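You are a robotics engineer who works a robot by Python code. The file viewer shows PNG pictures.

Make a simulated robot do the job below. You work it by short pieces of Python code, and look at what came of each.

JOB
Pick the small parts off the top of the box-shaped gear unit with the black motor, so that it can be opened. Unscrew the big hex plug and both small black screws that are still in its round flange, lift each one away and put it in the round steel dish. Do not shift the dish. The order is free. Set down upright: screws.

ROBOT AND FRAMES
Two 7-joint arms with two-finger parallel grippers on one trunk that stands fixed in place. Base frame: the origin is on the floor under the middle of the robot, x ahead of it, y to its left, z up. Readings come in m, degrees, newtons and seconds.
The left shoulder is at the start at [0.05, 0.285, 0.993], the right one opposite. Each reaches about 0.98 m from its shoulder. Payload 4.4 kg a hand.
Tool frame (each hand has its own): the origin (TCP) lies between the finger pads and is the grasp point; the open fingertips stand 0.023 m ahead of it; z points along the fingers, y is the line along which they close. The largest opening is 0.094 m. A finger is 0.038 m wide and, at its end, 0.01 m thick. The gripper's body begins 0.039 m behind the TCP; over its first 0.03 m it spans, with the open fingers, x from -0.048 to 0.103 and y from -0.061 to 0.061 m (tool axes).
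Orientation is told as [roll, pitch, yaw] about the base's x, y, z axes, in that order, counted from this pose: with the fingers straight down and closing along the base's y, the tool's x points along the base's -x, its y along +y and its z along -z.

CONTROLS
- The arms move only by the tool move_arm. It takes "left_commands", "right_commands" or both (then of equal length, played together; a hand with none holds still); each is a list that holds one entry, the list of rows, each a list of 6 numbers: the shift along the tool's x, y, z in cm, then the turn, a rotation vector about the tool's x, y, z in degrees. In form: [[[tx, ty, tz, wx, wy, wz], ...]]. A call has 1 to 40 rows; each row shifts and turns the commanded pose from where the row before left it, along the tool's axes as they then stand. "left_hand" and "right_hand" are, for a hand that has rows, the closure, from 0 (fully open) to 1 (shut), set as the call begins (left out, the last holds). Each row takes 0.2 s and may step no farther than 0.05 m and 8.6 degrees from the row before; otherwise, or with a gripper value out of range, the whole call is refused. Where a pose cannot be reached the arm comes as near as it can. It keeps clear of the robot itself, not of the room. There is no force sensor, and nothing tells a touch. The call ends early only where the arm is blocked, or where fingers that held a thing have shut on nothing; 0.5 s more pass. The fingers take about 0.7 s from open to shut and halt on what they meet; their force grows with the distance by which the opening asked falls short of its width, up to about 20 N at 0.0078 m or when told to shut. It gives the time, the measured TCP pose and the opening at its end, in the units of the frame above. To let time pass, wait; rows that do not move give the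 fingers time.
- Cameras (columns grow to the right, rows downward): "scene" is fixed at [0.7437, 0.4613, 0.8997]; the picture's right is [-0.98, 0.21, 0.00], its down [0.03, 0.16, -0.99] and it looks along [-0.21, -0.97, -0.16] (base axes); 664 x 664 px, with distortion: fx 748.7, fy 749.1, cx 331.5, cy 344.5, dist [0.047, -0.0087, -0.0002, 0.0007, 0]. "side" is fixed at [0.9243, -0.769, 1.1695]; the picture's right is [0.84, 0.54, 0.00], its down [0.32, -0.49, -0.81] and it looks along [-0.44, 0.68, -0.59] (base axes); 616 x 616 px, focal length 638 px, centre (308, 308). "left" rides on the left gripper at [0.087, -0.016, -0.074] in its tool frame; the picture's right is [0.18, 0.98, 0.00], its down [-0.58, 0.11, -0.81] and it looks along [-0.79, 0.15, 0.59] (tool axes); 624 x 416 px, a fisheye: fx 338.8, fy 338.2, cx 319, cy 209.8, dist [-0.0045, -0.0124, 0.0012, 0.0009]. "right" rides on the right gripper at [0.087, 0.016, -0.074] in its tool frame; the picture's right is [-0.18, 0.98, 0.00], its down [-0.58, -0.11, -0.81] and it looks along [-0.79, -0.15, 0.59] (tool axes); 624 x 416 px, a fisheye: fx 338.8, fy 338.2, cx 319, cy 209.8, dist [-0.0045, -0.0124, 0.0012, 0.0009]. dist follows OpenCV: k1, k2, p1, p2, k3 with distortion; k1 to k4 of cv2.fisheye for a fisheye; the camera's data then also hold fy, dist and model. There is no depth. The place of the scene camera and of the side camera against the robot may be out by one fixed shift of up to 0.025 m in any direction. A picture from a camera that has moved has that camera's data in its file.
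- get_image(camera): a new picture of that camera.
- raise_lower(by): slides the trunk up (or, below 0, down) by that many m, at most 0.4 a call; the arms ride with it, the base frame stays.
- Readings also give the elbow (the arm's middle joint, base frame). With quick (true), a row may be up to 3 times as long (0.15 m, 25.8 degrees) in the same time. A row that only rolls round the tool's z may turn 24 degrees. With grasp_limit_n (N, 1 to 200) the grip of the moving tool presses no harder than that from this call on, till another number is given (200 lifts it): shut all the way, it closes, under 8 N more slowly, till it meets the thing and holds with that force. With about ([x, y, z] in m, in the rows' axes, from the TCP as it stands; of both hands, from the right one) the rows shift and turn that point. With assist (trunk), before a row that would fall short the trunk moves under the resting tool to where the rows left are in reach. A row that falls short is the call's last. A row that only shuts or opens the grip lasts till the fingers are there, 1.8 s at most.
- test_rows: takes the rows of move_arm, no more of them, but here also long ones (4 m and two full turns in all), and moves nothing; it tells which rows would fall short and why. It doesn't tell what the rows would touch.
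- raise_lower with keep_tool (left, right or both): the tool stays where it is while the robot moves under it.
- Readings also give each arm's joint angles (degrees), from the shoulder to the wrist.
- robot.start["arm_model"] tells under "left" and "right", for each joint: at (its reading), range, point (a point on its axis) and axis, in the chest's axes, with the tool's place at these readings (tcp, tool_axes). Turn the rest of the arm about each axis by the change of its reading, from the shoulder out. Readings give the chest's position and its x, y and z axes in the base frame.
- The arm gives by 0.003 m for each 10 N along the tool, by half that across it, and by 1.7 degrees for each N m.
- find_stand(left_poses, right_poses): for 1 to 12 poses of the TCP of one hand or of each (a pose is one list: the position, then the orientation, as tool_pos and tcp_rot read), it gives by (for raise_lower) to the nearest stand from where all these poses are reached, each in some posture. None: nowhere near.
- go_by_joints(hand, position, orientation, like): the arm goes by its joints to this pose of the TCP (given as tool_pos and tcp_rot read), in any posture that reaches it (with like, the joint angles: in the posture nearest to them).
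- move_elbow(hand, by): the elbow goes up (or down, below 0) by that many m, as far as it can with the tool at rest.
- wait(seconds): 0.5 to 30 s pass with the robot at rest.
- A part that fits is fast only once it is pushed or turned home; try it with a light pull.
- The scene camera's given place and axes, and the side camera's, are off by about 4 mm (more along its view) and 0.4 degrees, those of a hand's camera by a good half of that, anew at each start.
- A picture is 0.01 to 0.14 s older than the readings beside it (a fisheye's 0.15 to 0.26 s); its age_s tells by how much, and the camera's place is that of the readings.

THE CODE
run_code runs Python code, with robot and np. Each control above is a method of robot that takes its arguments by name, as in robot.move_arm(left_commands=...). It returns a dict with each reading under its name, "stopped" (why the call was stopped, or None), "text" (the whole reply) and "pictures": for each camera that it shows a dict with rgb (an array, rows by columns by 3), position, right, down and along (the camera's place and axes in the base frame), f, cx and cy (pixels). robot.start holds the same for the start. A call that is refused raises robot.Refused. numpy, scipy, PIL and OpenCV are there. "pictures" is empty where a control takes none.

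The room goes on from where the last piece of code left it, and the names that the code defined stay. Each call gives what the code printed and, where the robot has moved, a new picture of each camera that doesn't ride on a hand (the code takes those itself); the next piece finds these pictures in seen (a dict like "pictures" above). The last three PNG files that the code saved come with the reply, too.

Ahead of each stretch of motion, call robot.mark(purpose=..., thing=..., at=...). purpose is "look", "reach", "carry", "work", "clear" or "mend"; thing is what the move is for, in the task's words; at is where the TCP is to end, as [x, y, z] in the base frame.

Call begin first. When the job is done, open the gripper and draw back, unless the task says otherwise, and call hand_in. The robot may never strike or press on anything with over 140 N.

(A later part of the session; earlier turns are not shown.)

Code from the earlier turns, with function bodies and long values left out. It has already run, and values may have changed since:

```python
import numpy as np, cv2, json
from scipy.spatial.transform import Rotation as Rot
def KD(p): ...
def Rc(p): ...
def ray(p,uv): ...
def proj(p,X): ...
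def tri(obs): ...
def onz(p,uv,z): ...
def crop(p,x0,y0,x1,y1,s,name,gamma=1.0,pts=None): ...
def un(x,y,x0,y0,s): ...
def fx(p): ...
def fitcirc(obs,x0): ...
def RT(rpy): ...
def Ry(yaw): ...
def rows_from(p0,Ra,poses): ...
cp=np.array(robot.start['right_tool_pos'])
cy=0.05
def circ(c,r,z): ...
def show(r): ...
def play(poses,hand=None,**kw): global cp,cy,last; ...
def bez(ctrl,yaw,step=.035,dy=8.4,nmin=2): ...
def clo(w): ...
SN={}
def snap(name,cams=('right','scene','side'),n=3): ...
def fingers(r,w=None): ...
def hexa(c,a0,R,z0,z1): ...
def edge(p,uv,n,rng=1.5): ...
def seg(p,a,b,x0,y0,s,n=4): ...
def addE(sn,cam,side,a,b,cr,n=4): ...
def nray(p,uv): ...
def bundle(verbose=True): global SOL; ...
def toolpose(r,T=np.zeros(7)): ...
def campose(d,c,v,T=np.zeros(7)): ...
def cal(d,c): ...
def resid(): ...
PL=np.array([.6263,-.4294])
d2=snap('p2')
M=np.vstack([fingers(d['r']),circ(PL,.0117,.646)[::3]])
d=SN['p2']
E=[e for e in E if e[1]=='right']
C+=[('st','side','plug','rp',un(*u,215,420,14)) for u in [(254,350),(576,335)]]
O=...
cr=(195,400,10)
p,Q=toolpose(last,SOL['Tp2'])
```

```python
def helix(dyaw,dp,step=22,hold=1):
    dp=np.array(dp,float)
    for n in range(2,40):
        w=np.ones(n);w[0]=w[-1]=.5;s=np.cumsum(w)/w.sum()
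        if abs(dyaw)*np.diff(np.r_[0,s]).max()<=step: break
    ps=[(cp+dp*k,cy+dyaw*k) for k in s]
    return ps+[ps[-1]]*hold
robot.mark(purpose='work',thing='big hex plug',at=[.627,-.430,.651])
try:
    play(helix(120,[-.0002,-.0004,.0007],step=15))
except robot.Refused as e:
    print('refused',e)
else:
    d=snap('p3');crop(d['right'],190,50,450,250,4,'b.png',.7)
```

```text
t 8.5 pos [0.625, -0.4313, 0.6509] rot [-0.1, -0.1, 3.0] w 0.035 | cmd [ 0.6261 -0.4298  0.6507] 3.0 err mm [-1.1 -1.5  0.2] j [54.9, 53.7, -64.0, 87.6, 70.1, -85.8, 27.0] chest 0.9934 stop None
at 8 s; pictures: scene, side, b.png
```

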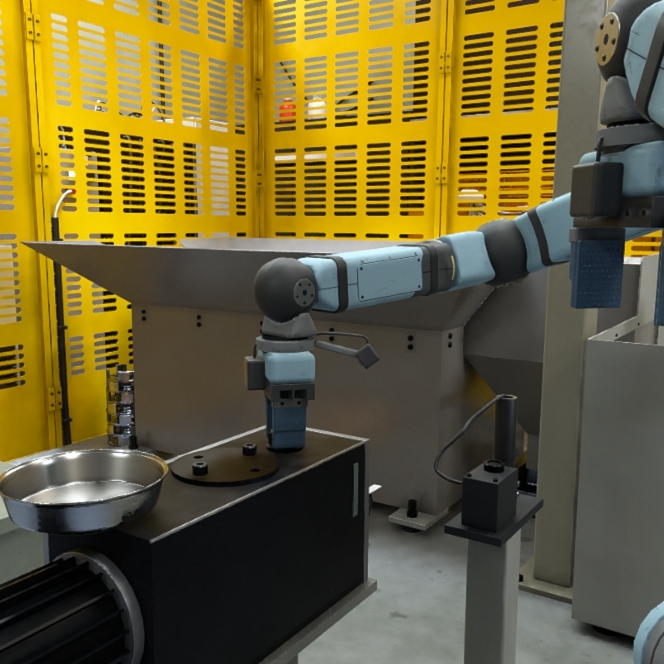

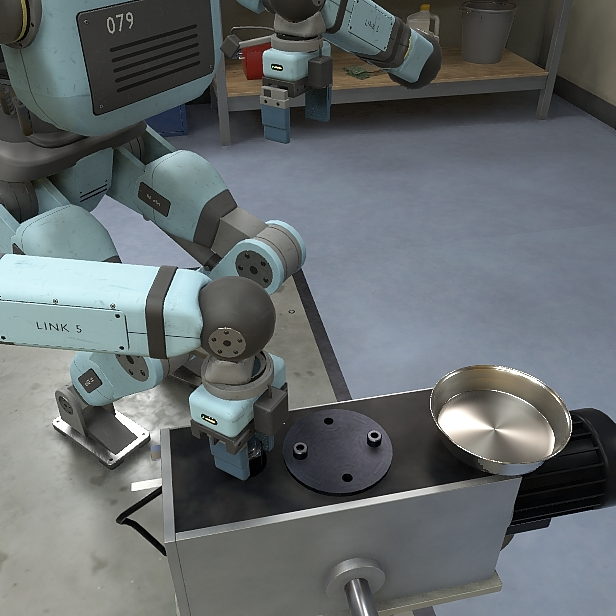

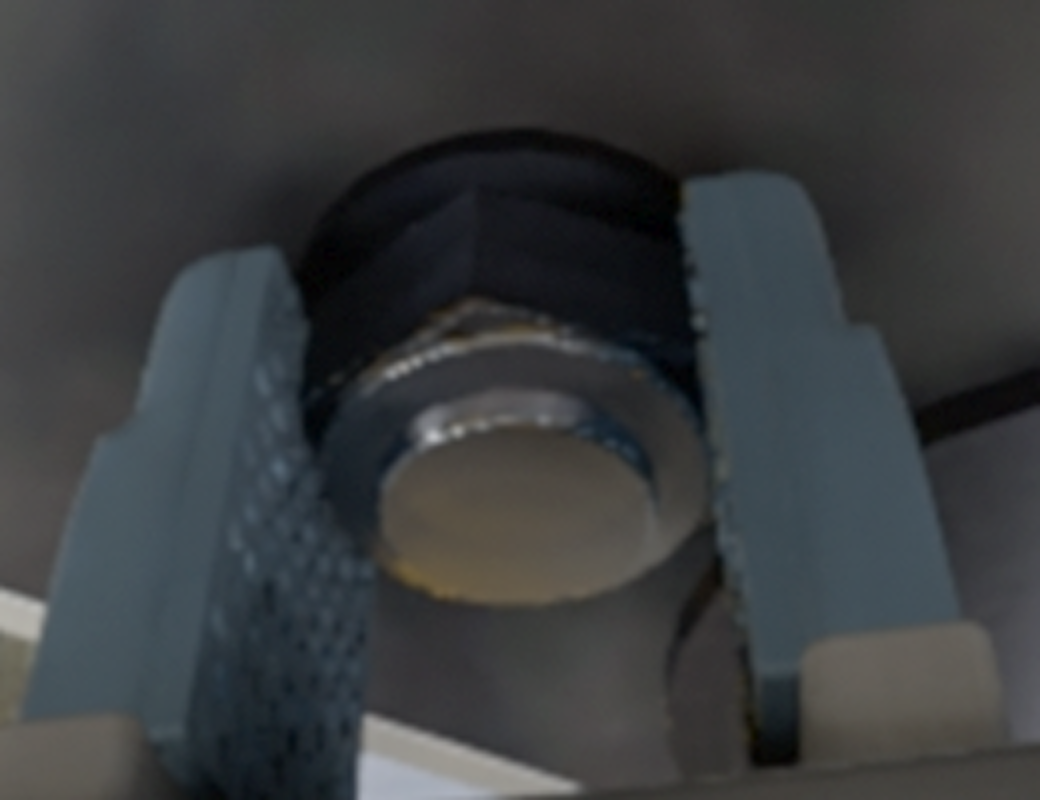

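```python
AM=robot.start['arm_model']['right']
def fk(r):
    p=np.array(AM['tcp']);q=np.array(r['right_joint angles'])-np.array(AM['at'])
    for i in range(6,-1,-1):
        a=np.array(AM['axis'][i]);o=np.array(AM['point'][i]);p=o+Rot.from_rotvec(a/np.linalg.norm(a)*np.radians(q[i])).apply(p-o)
    return p+np.array([0,0,r['chest position'][2]])
def est(d):
    r=d['r'];a=np.array(r['right_tool_pos']);b=d['right']['position']-RT(r['right_tcp_rot'])@np.array([.087,.016,-.074])
    return a,b.round(4),fk(r).round(4)
play(helix(180,[0,0,.0015],step=22))
d=snap('p4');crop(d['right'],190,50,450,250,4,'b.png',.7)
for s in ('p0','p1','p2','p3','p4'): print(s,SN[s]['cp'],*est(SN[s]))
crop(d['scene'],235,380,345,470,10,'c.png',.6)
```

```text
t 10.8 pos [0.627, -0.4307, 0.6524] rot [-0.2, -0.1, -176.9] w 0.035 | cmd [ 0.6261 -0.4298  0.6522] 183.0 err mm [ 0.9 -0.9  0.2] j [63.1, 55.3, -76.0, 87.3, 75.4, -81.0, -151.8] chest 0.9933 stop None
p0 [ 0.6193 -0.4301  0.686 ] [ 0.6186 -0.4303  0.686 ] [ 0.6194 -0.4298  0.685 ] [ 0.6191 -0.4306  0.6868]
p1 [ 0.6263 -0.4294  0.65  ] [ 0.6273 -0.4298  0.6495] [ 0.6248 -0.43    0.6491] [ 0.6257 -0.4304  0.6507]
p2 [ 0.6263 -0.4294  0.65  ] [ 0.6275 -0.4299  0.6498] [ 0.6253 -0.4302  0.6494] [ 0.6257 -0.4304  0.6507]
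p3 [ 0.6261 -0.4298  0.6507] [ 0.625  -0.4313  0.6509] [ 0.626  -0.4303  0.6499] [ 0.6254 -0.4305  0.6518]
p4 [ 0.6261 -0.4298  0.6522] [ 0.627  -0.4307  0.6524] [ 0.6263 -0.4302  0.6509] [ 0.6264 -0.4308  0.6525]
at 11 s; pictures: scene, side, b.png, c.png
```

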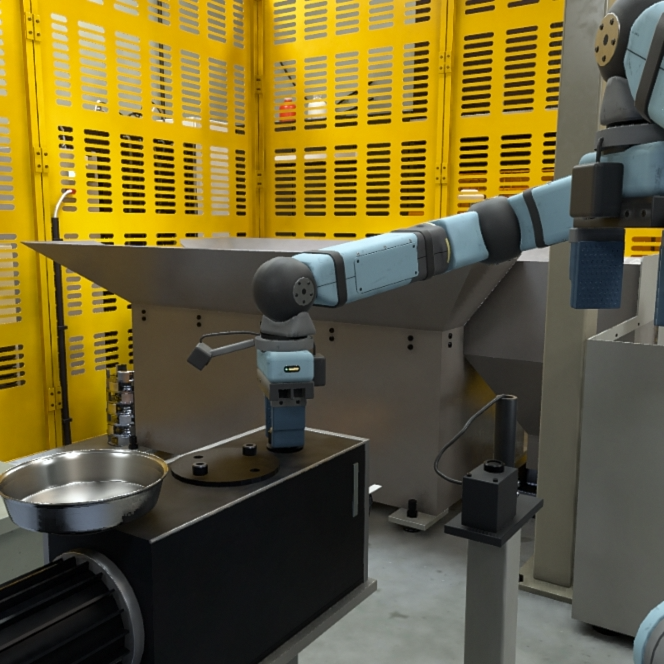

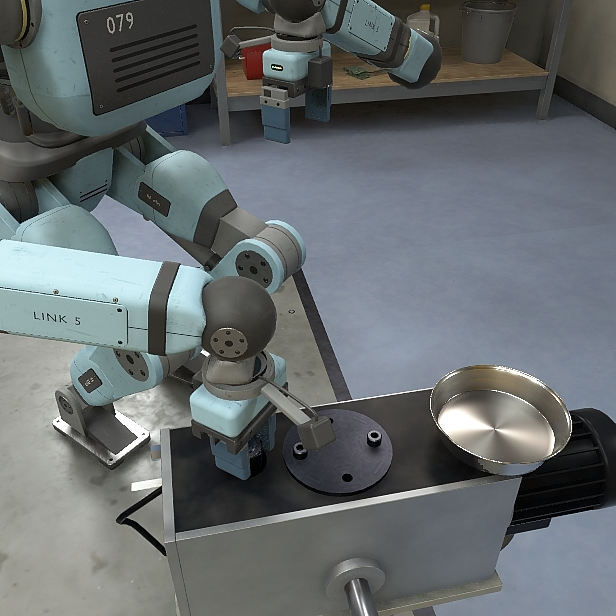

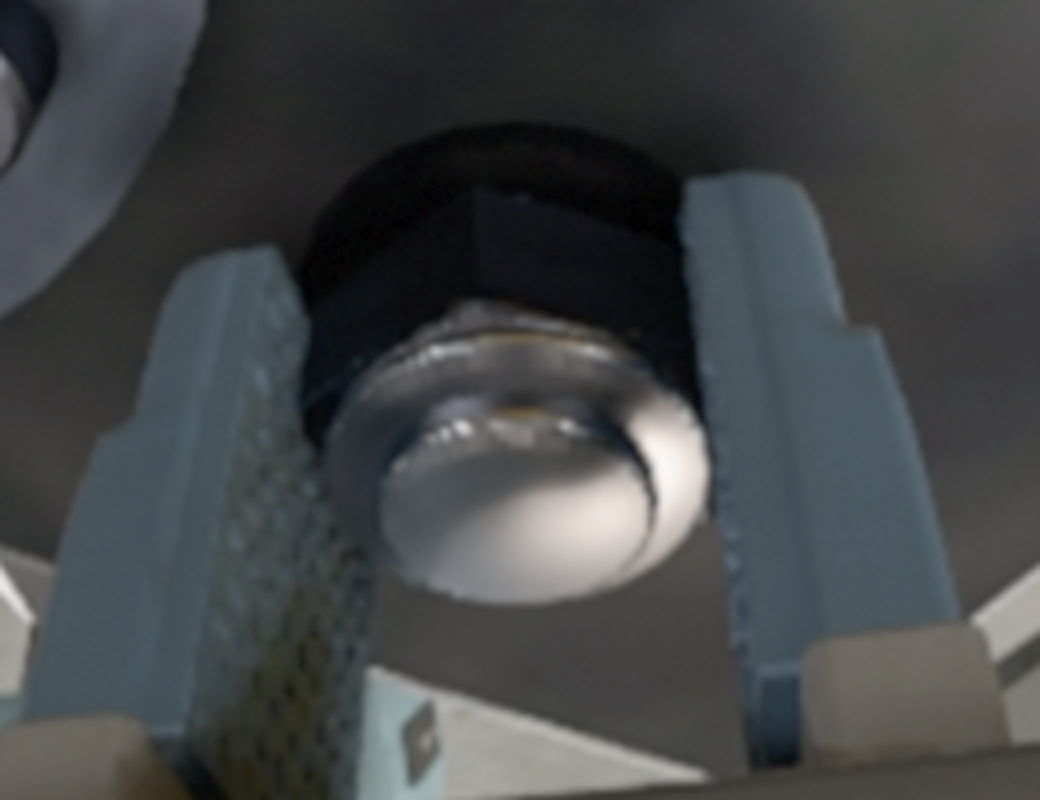

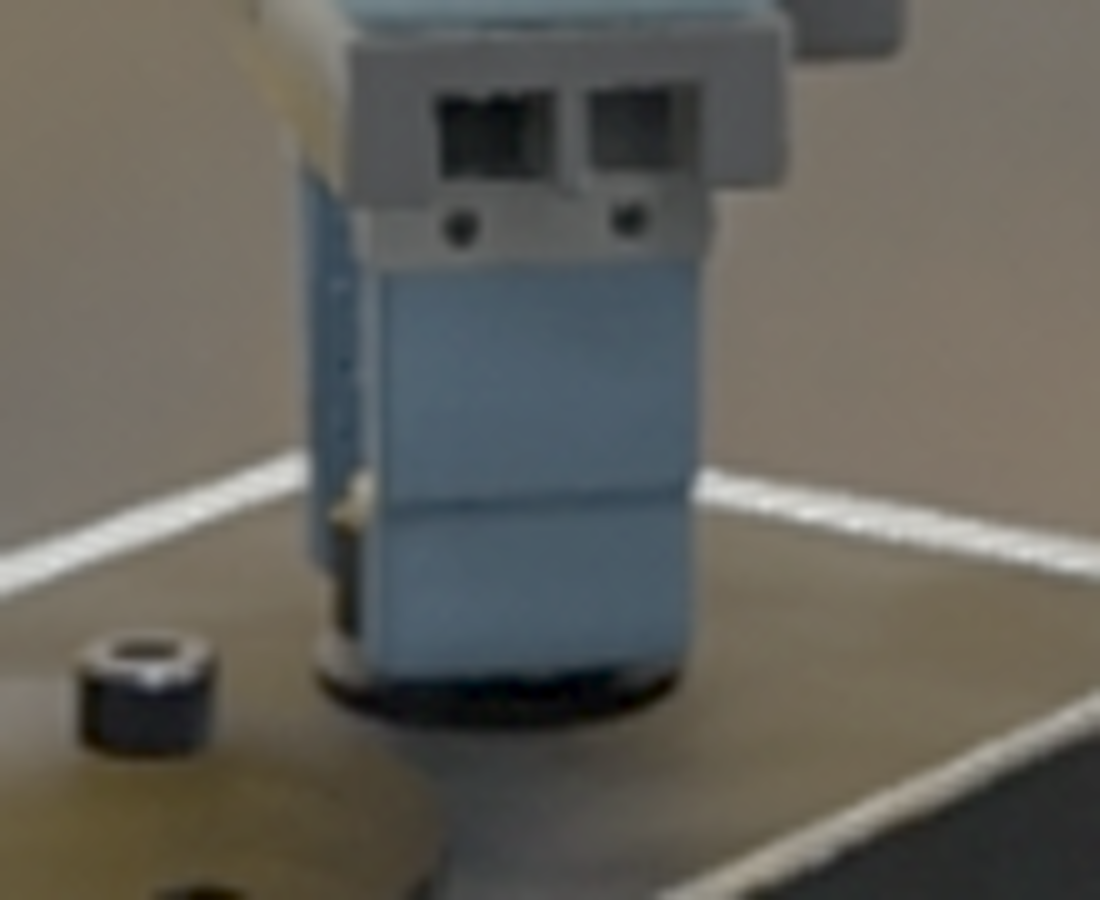

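```python
def shift(a,b,box):
    x0,y0,x1,y1=box
    A=cv2.cvtColor(a['rgb'],cv2.COLOR_RGB2GRAY).astype(np.float32);B=cv2.cvtColor(b['rgb'],cv2.COLOR_RGB2GRAY).astype(np.float32)
    m=12;res=cv2.matchTemplate(B[y0-m:y1+m,x0-m:x1+m],A[y0:y1,x0:x1],cv2.TM_CCOEFF_NORMED);_,_,_,l=cv2.minMaxLoc(res)
    W=np.array([[1,0,x0+l[0]-m],[0,1,y0+l[1]-m]],np.float32)
    cc,W=cv2.findTransformECC(A[y0:y1,x0:x1],B,W,cv2.MOTION_TRANSLATION,(3,100,1e-6),None,3)
    return np.array([W[0,2]-x0,W[1,2]-y0]),cc
def rise(a,b):
    c=cal(a,'scene');X=a['cp']+[0,0,.045];u,v=proj(c,X)[0].round().astype(int)
    s,cc=shift(a['scene'],b['scene'],(u-17,v-18,u+17,v+12))
    k=(proj(c,X+[0,0,.001])-proj(c,X))[0,1]
    return round(float(s[1]/k),2)
play([(cp+[0,0,.0025],cy)]*2)
d=snap('p5');print('rise mm',rise(SN['p4'],d),est(d))
crop(d['right'],190,50,450,250,4,'b.png',.7)
```

```text
t 11.2 pos [0.627, -0.4307, 0.6524] rot [-0.2, -0.1, -176.9] w 0.035 | cmd [ 0.6261 -0.4298  0.6547] 183.0 err mm [ 0.9 -0.9 -2.3] j [63.2, 55.4, -76.0, 87.4, 75.4, -81.1, -151.7] chest 0.9932 stop None
rise mm -0.1 (array([ 0.627 , -0.4307,  0.6524]), array([ 0.6263, -0.4303,  0.6509]), array([ 0.6263, -0.4315,  0.6536]))
at 11 s; pictures: scene, side, b.png
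```

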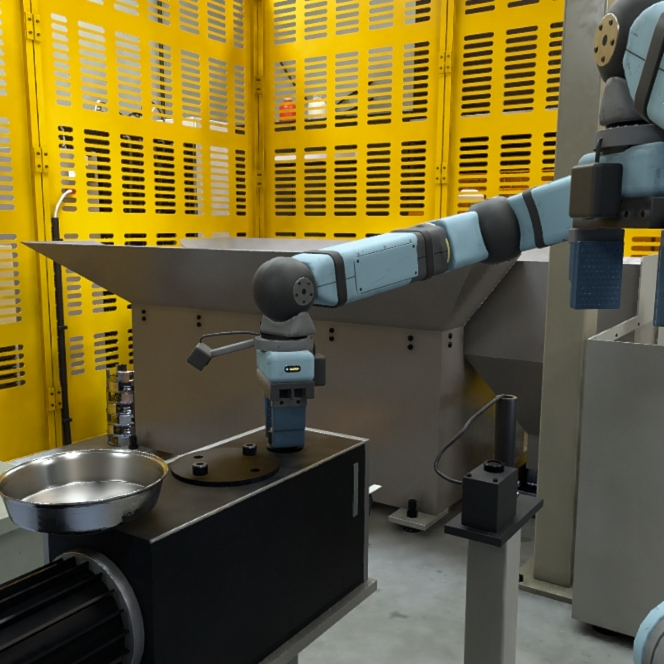

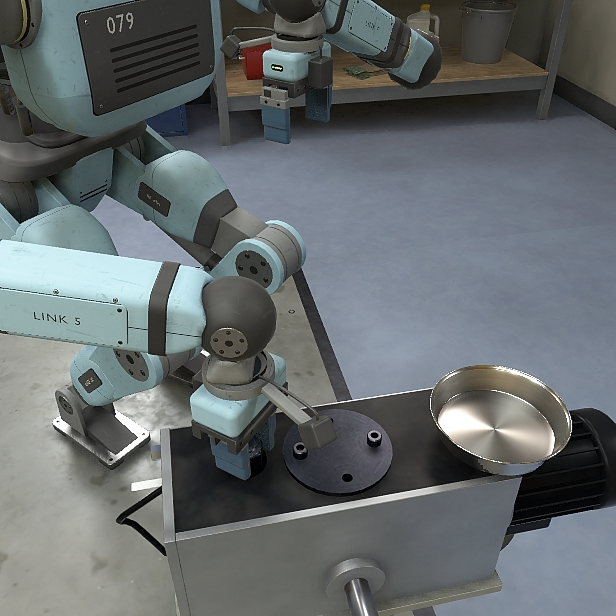

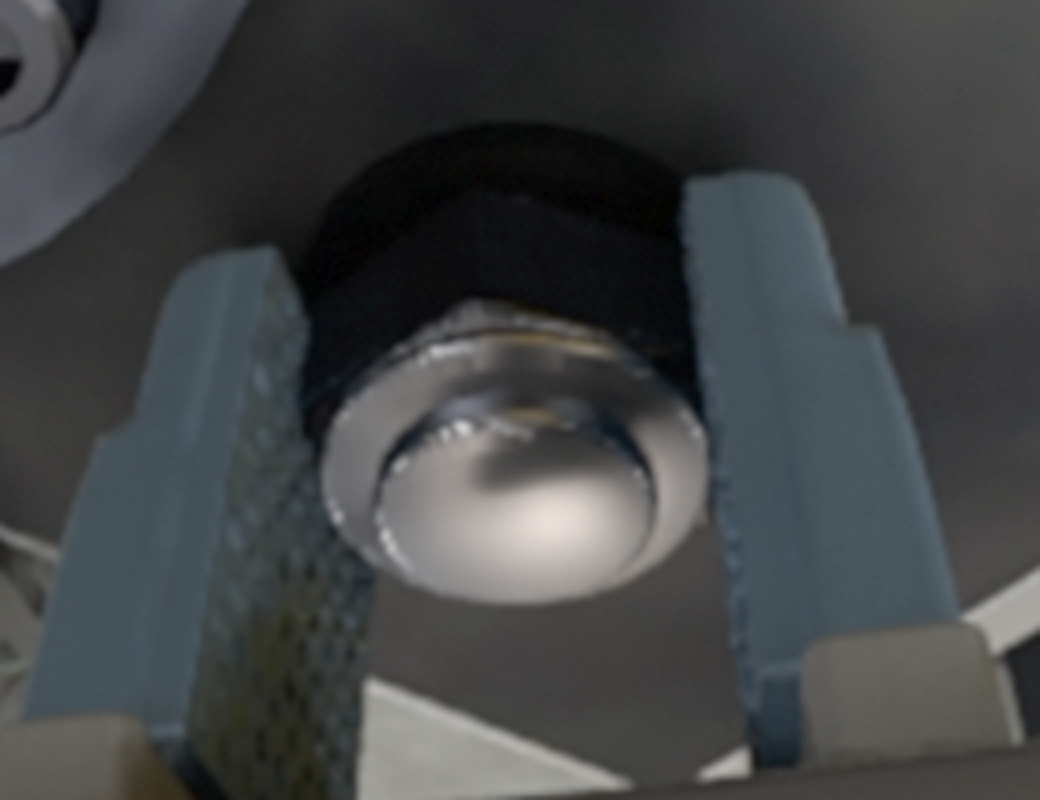

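```python
def settle(t=.5):
    global last
    last=robot.wait(seconds=t);show(last);return last
settle()
d=snap('p6');print('rise mm',rise(SN['p5'],d),est(d))
crop(d['right'],190,50,450,250,4,'b.png',.7)
```

```text
t 11.7 pos [0.627, -0.4307, 0.6524] rot [-0.2, -0.1, -177.0] w 0.035 | cmd [ 0.6261 -0.4298  0.6547] 183.0 err mm [ 0.9 -0.9 -2.3] j [63.1, 55.4, -76.0, 87.5, 75.4, -81.1, -151.6] chest 0.9933 stop None
rise mm -0.07 (array([ 0.627 , -0.4307,  0.6524]), array([ 0.6259, -0.4296,  0.652 ]), array([ 0.6254, -0.4308,  0.6529]))
at 12 s; pictures: scene, side, b.png
```

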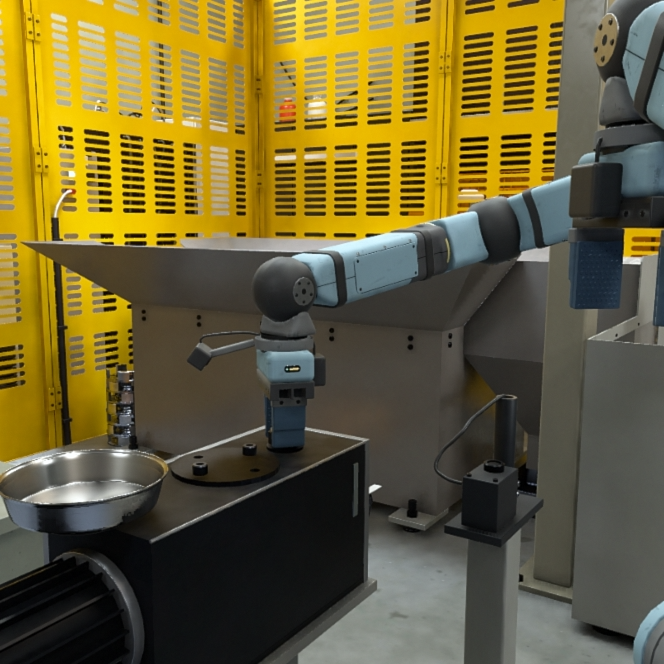

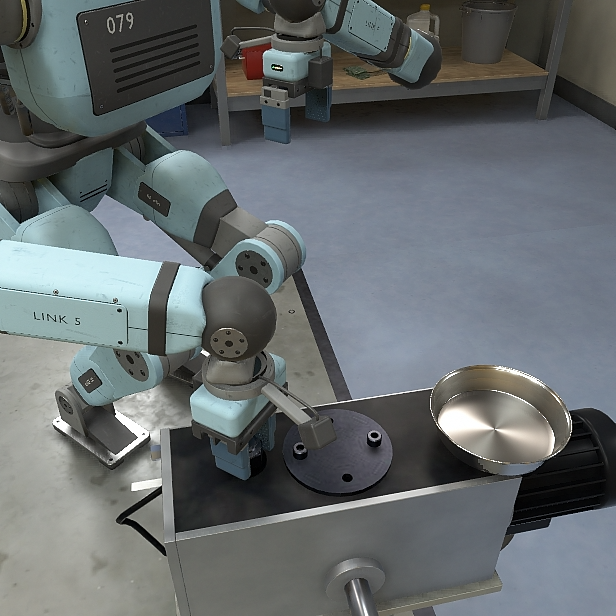

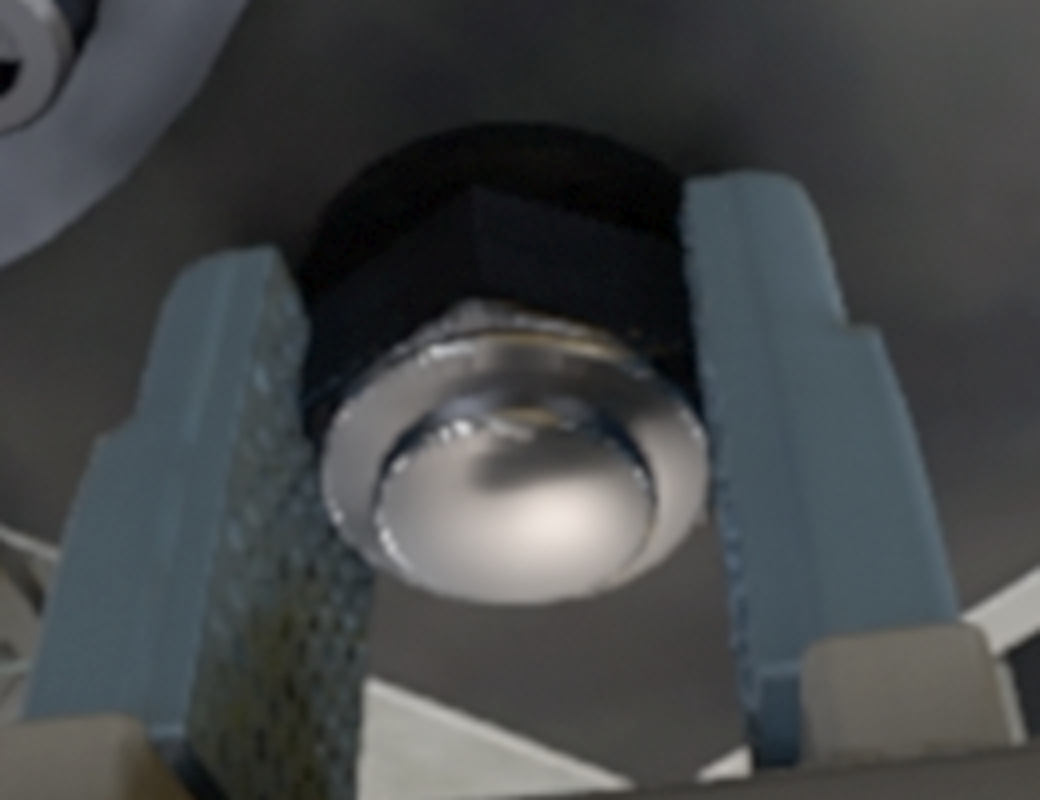

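```python
robot.mark(purpose='work',thing='big hex plug',at=[.626,-.430,.654])
q=np.array([.6261,-.4298,.6518])
play([(q,cy)]*2,hand=clo(.049))
if last['right_grip_width']<.045: settle()
play(helix(-300,[0,0,0],step=23.5,hold=0))
play([(cp,cy)],hand=1.0)
d=snap('p7');print(est(d))
crop(d['right'],190,50,450,250,4,'b.png',.7)
crop(d['scene'],235,380,345,470,10,'c.png',.6)
print('hand rise',rise(SN['p2'],d),'plug px',shift(SN['p2']['scene'],d['scene'],(277,424,293,440)))
```

```text
t 12.4 pos [0.6268, -0.4297, 0.6526] rot [-0.2, 0.0, -177.0] w 0.0491 | cmd [ 0.6261 -0.4298  0.6518] 183.0 err mm [0.7 0.1 0.8] j [63.1, 55.3, -75.9, 87.4, 75.4, -81.0, -151.5] chest 0.9934 stop None
t 15.8 pos [0.627, -0.4308, 0.6522] rot [0.1, 0.0, -117.0] w 0.0491 | cmd [ 0.6261 -0.4298  0.6518] -117.0 err mm [ 0.9 -1.   0.4] j [48.0, 51.0, -52.8, 87.5, 65.0, -90.9, 144.9] chest 0.9924 stop None
t 16.8 pos [0.6267, -0.4307, 0.6522] rot [-0.1, 0.0, -117.1] w 0.0352 | cmd [ 0.6261 -0.4298  0.6518] -117.0 err mm [ 0.6 -0.9  0.4] j [48.0, 51.0, -52.8, 87.5, 65.0, -91.0, 145.0] chest 0.9924 stop None
(array([ 0.6267, -0.4307,  0.6522]), array([ 0.6257, -0.431 ,  0.651 ]), array([ 0.6259, -0.4307,  0.6526]))
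hand rise 1.68 plug px (array([ 0.46264648, -1.2266846 ], dtype=float32), 0.9715660295102312)
at 17 s; pictures: scene, side, b.png, c.png
```

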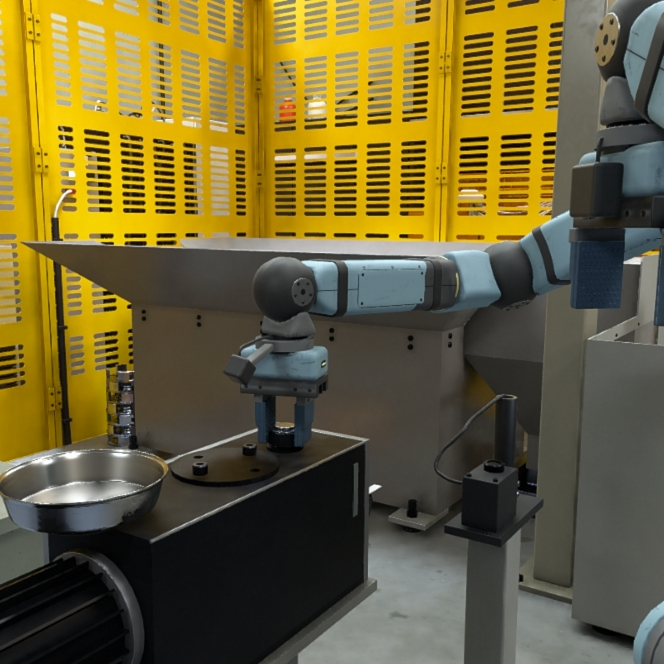

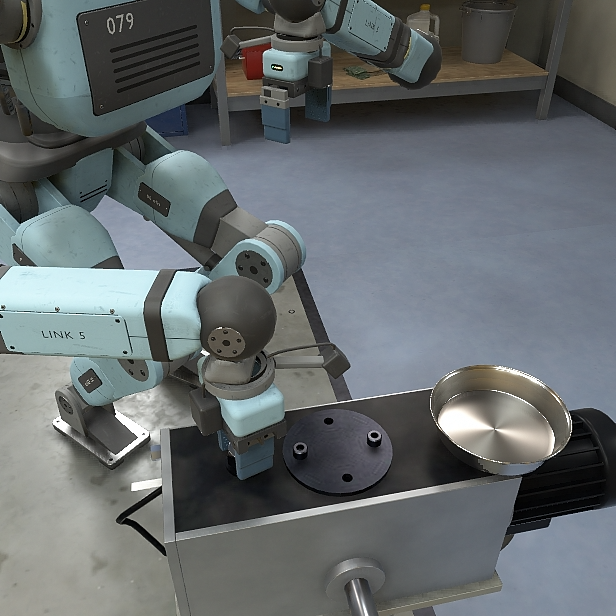

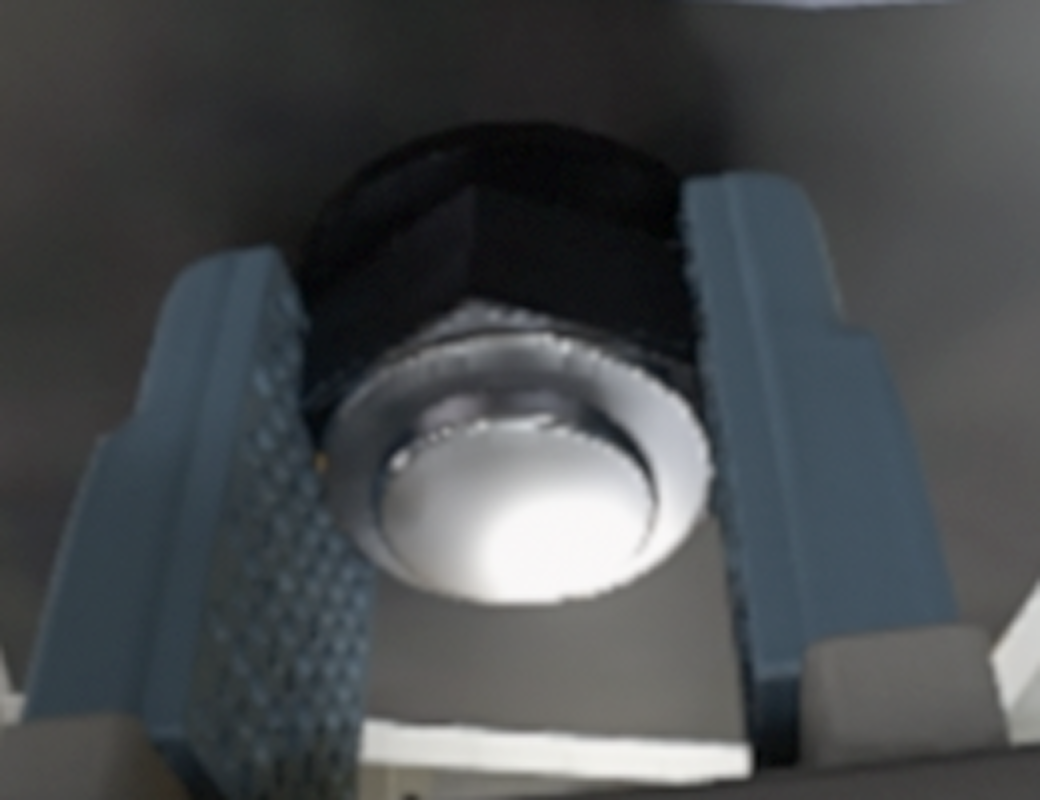

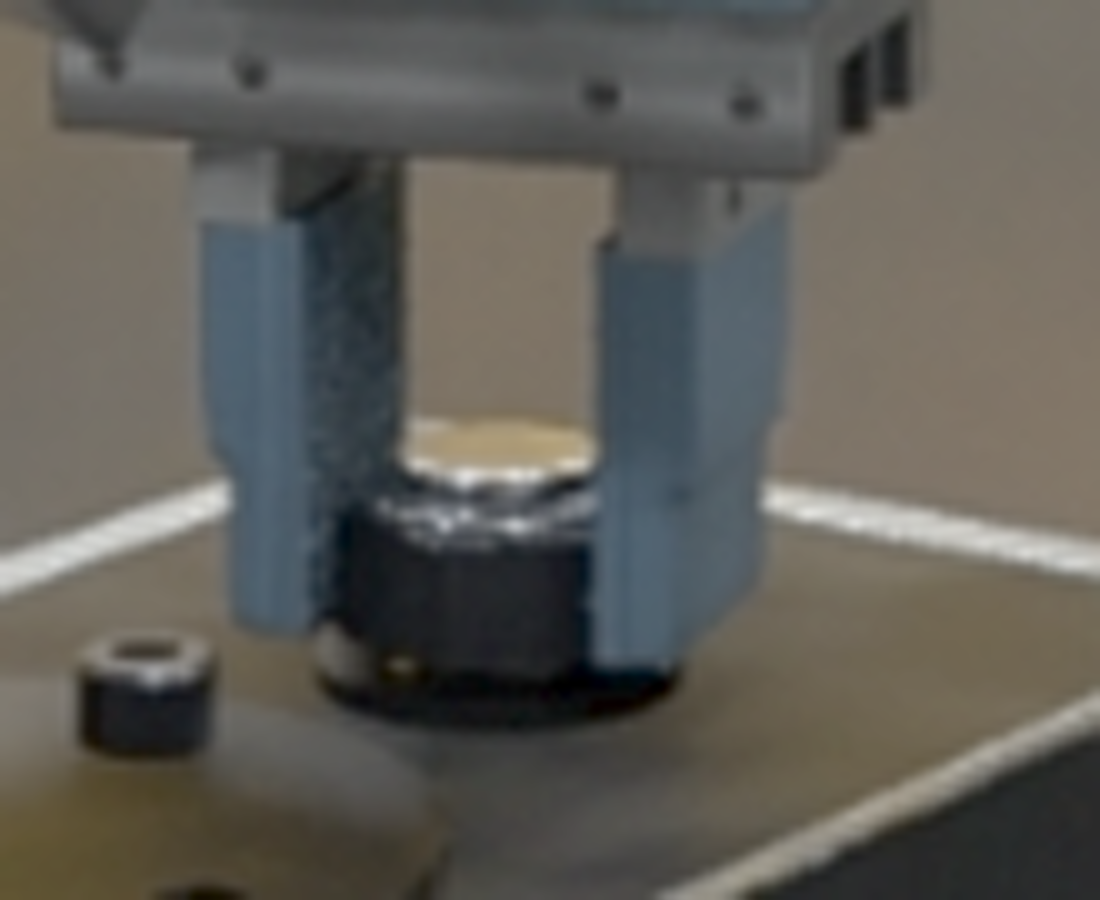

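```python
def stroke(dyaw,pitch,pull=.0025,step=22):
    ps=helix(dyaw,[0,0,pitch*dyaw/360],step=step,hold=0);n=len(ps)
    ps=[(q+[0,0,pull*np.clip((i+1-(n-4))/4,0,1)],y) for i,(q,y) in enumerate(ps)]
    return play(ps+[ps[-1]]*2)
stroke(300,.002)
d=snap('p8');print('rise',rise(SN['p6'],d),est(d))
crop(d['right'],190,50,450,250,4,'b.png',.7)
```

```text
t 20.3 pos [0.6267, -0.4309, 0.6542] rot [0.0, 0.0, -176.8] w 0.0352 | cmd [ 0.6261 -0.4298  0.656 ] 183.0 err mm [ 0.6 -1.1 -1.8] j [62.7, 55.4, -75.2, 87.6, 75.1, -81.5, -151.8] chest 0.9925 stop None
rise 1.51 (array([ 0.6267, -0.4309,  0.6542]), array([ 0.6256, -0.4299,  0.6516]), array([ 0.6256, -0.4311,  0.6538]))
at 20 s; pictures: scene, side, b.png
```

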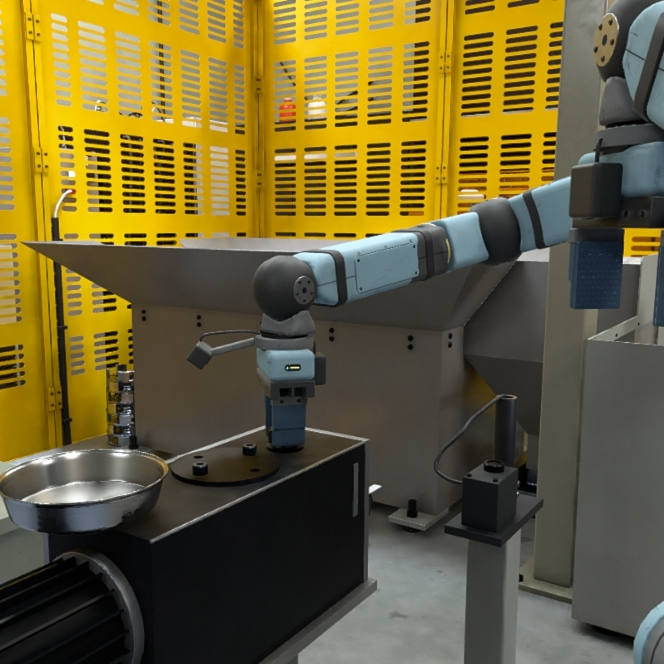

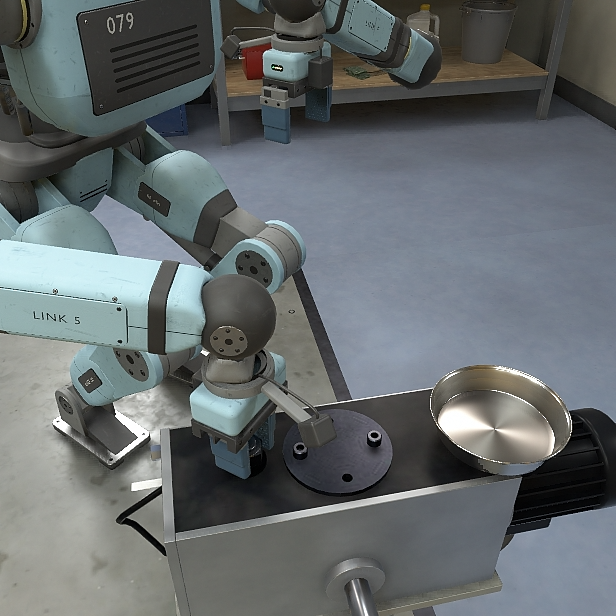

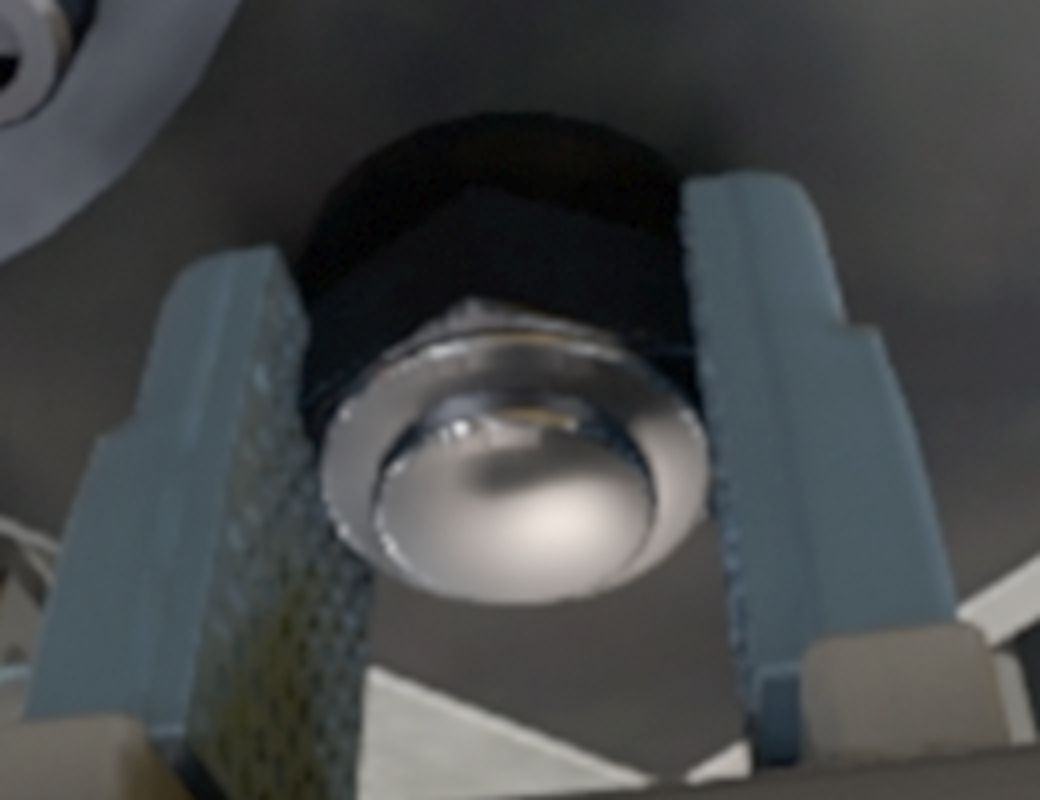

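```python
def rewind(dyaw,wopen,pull=.0025):
    play([(cp-[0,0,pull],cy)]*2,hand=clo(wopen))
    if last['right_grip_width']<wopen-.004: settle()
    play(helix(-dyaw,[0,0,0],step=23.5,hold=0))
    play([(cp,cy)],hand=1.0)
prev=SN['p8']
for i in range(2):
    rewind(300,.049)
    if abs(last['right_grip_width']-.035)>.001: break
    stroke(300,.002)
    d=snap('p9_%d'%i);z=rise(prev,d);print('rise',z,est(d));prev=d
    if abs(z-1.67)>.8 or last['stopped']: break
crop(d['right'],190,30,450,230,4,'b.png',.6)
crop(d['scene'],235,380,345,470,10,'c.png',.6)
```

```text
t 21.0 pos [0.627, -0.431, 0.6544] rot [0.0, 0.0, -176.8] w 0.049 | cmd [ 0.6261 -0.4298  0.6535] 183.0 err mm [ 0.9 -1.2  0.9] j [62.7, 55.3, -75.1, 87.5, 75.0, -81.5, -151.9] chest 0.9927 stop None
t 24.2 pos [0.6251, -0.4317, 0.6527] rot [0.1, -0.1, -117.3] w 0.049 | cmd [ 0.6261 -0.4298  0.6535] -117.0 err mm [-1.  -1.9 -0.8] j [47.6, 50.9, -52.2, 87.7, 64.7, -91.2, 145.1] chest 0.9928 stop None
t 25.3 pos [0.6255, -0.4318, 0.6528] rot [0.2, -0.1, -117.3] w 0.0352 | cmd [ 0.6261 -0.4298  0.6535] -117.0 err mm [-0.6 -2.  -0.7] j [47.6, 50.9, -52.2, 87.7, 64.7, -91.1, 145.1] chest 0.9928 stop None
t 28.8 pos [0.6256, -0.4313, 0.6559] rot [0.1, 0.0, -176.8] w 0.0352 | cmd [ 0.6261 -0.4298  0.6576] 183.0 err mm [-0.5 -1.5 -1.7] j [63.2, 55.5, -75.7, 87.8, 75.2, -81.5, -151.6] chest 0.9923 stop None
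rise 1.52 (array([ 0.6256, -0.4313,  0.6559]), array([ 0.6253, -0.4308,  0.654 ]), array([ 0.6256, -0.4308,  0.6556]))
t 29.5 pos [0.6258, -0.4314, 0.6563] rot [0.1, 0.0, -176.8] w 0.0493 | cmd [ 0.6261 -0.4298  0.6551] 183.0 err mm [-0.3 -1.6  1.2] j [63.2, 55.4, -75.6, 87.7, 75.2, -81.5, -151.7] chest 0.9924 stop None
t 32.8 pos [0.6256, -0.431, 0.6562] rot [-0.2, -0.1, -117.3] w 0.0493 | cmd [ 0.6261 -0.4298  0.6551] -117.0 err mm [-0.5 -1.2  1.1] j [48.2, 51.0, -52.8, 87.6, 65.3, -91.2, 145.2] chest 0.9928 stop None
t 33.7 pos [0.6258, -0.431, 0.6558] rot [-0.2, -0.1, -117.3] w 0.0351 | cmd [ 0.6261 -0.4298  0.6551] -117.0 err mm [-0.3 -1.2  0.7] j [48.2, 51.0, -52.8, 87.6, 65.3, -91.2, 145.1] chest 0.9928 stop None
t 37.2 pos [0.6262, -0.4315, 0.6575] rot [0.0, 0.0, -177.0] w 0.0351 | cmd [ 0.6261 -0.4298  0.6593] 183.0 err mm [ 0.1 -1.7 -1.8] j [63.9, 55.6, -76.3, 87.9, 75.7, -81.4, -151.4] chest 0.9905 stop None
rise 3.29 (array([ 0.6262, -0.4315,  0.6575]), array([ 0.6259, -0.4312,  0.657 ]), array([ 0.6262, -0.4302,  0.6569]))
at 37 s; pictures: scene, side, b.png, c.png
```

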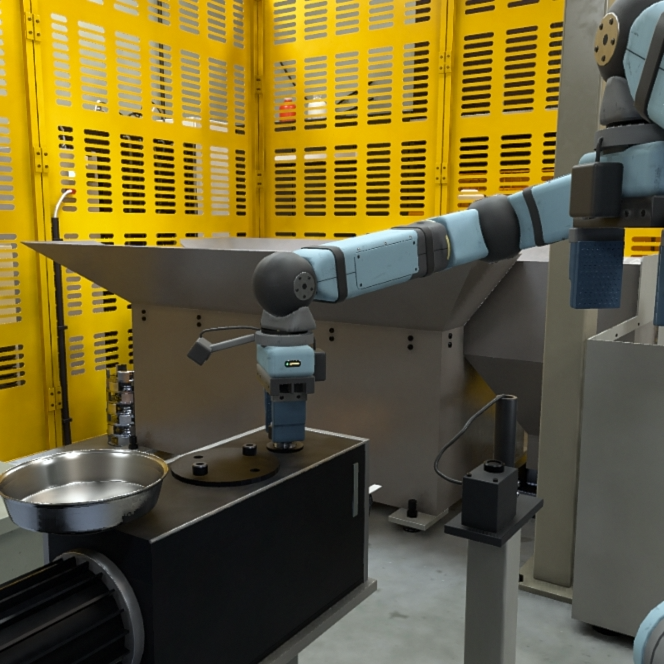

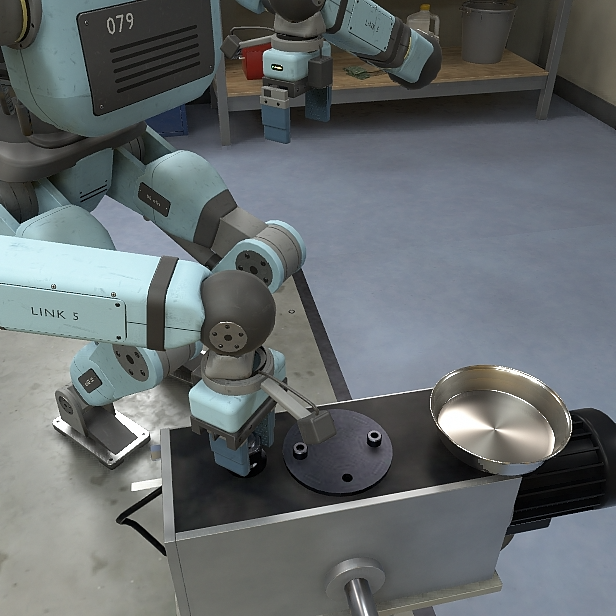

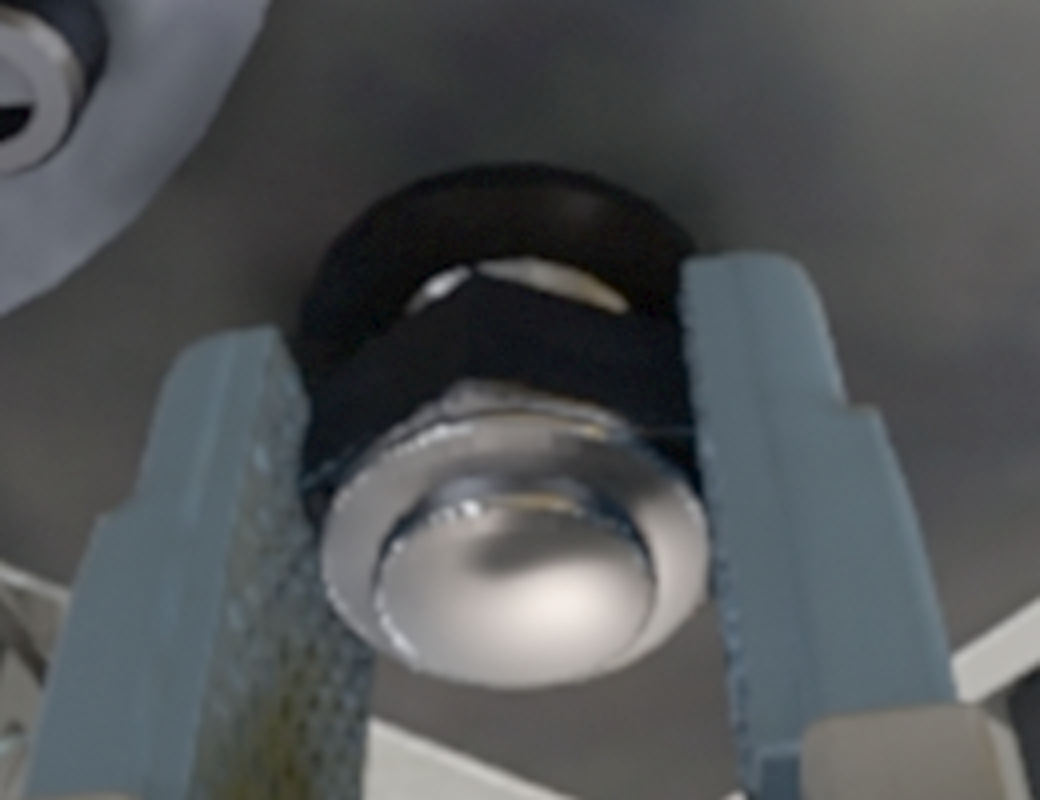

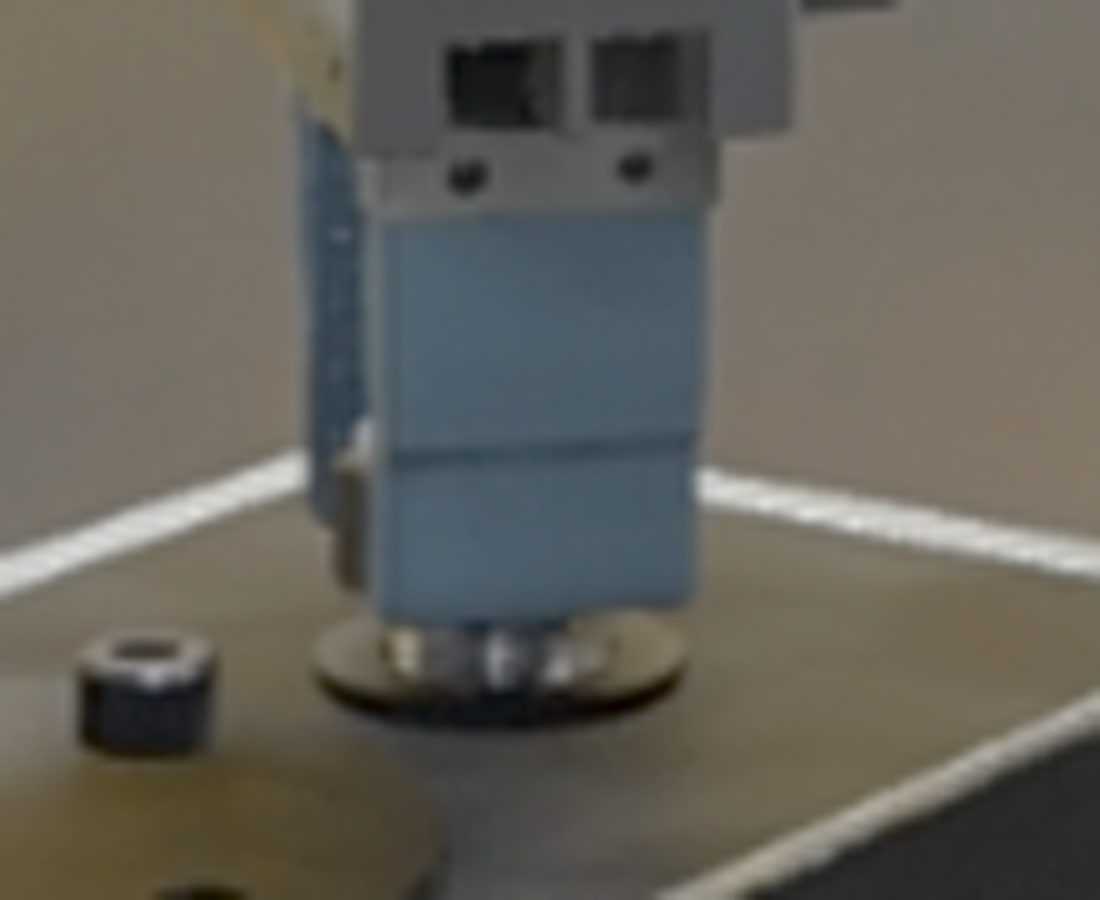

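```python
robot.mark(purpose='carry',thing='big hex plug',at=[.626,-.430,.70])
play([(cp+[0,0,.002],cy),(cp+[0,0,.004],cy),(cp+[0,0,.004],cy)])
d=snap('p10');z=rise(prev,d);print('rise',z,est(d))
if z>2:
    ps=bez([[cp[0],cp[1],.70]],cy,step=.012);play(ps+[ps[-1]])
    d=snap('p11');print(est(d))
crop(d['right'],190,0,450,230,4,'b.png',.6)
crop(d['scene'],235,370,345,470,10,'c.png',.6)
```

```text
t 38.1 pos [0.6244, -0.4304, 0.6612] rot [0.0, 0.0, -177.1] w 0.0351 | cmd [ 0.6261 -0.4298  0.6633] 183.0 err mm [-1.7 -0.6 -2.1] j [64.0, 55.8, -76.1, 88.2, 75.9, -81.8, -151.1] chest 0.9905 stop None
rise 3.59 (array([ 0.6244, -0.4304,  0.6612]), array([ 0.6246, -0.4309,  0.6616]), array([ 0.6251, -0.4306,  0.6601]))
t 39.2 pos [0.6258, -0.4297, 0.6998] rot [0.0, 0.1, -177.1] w 0.0351 | cmd [ 0.6261 -0.4298  0.7   ] 183.0 err mm [-0.3  0.1 -0.2] j [66.3, 56.8, -74.6, 90.1, 77.2, -85.4, -150.6] chest 0.9905 stop None
(array([ 0.6258, -0.4297,  0.6998]), array([ 0.6251, -0.4313,  0.6986]), array([ 0.6254, -0.431 ,  0.6978]))
at 39 s; pictures: scene, side, b.png, c.png
```

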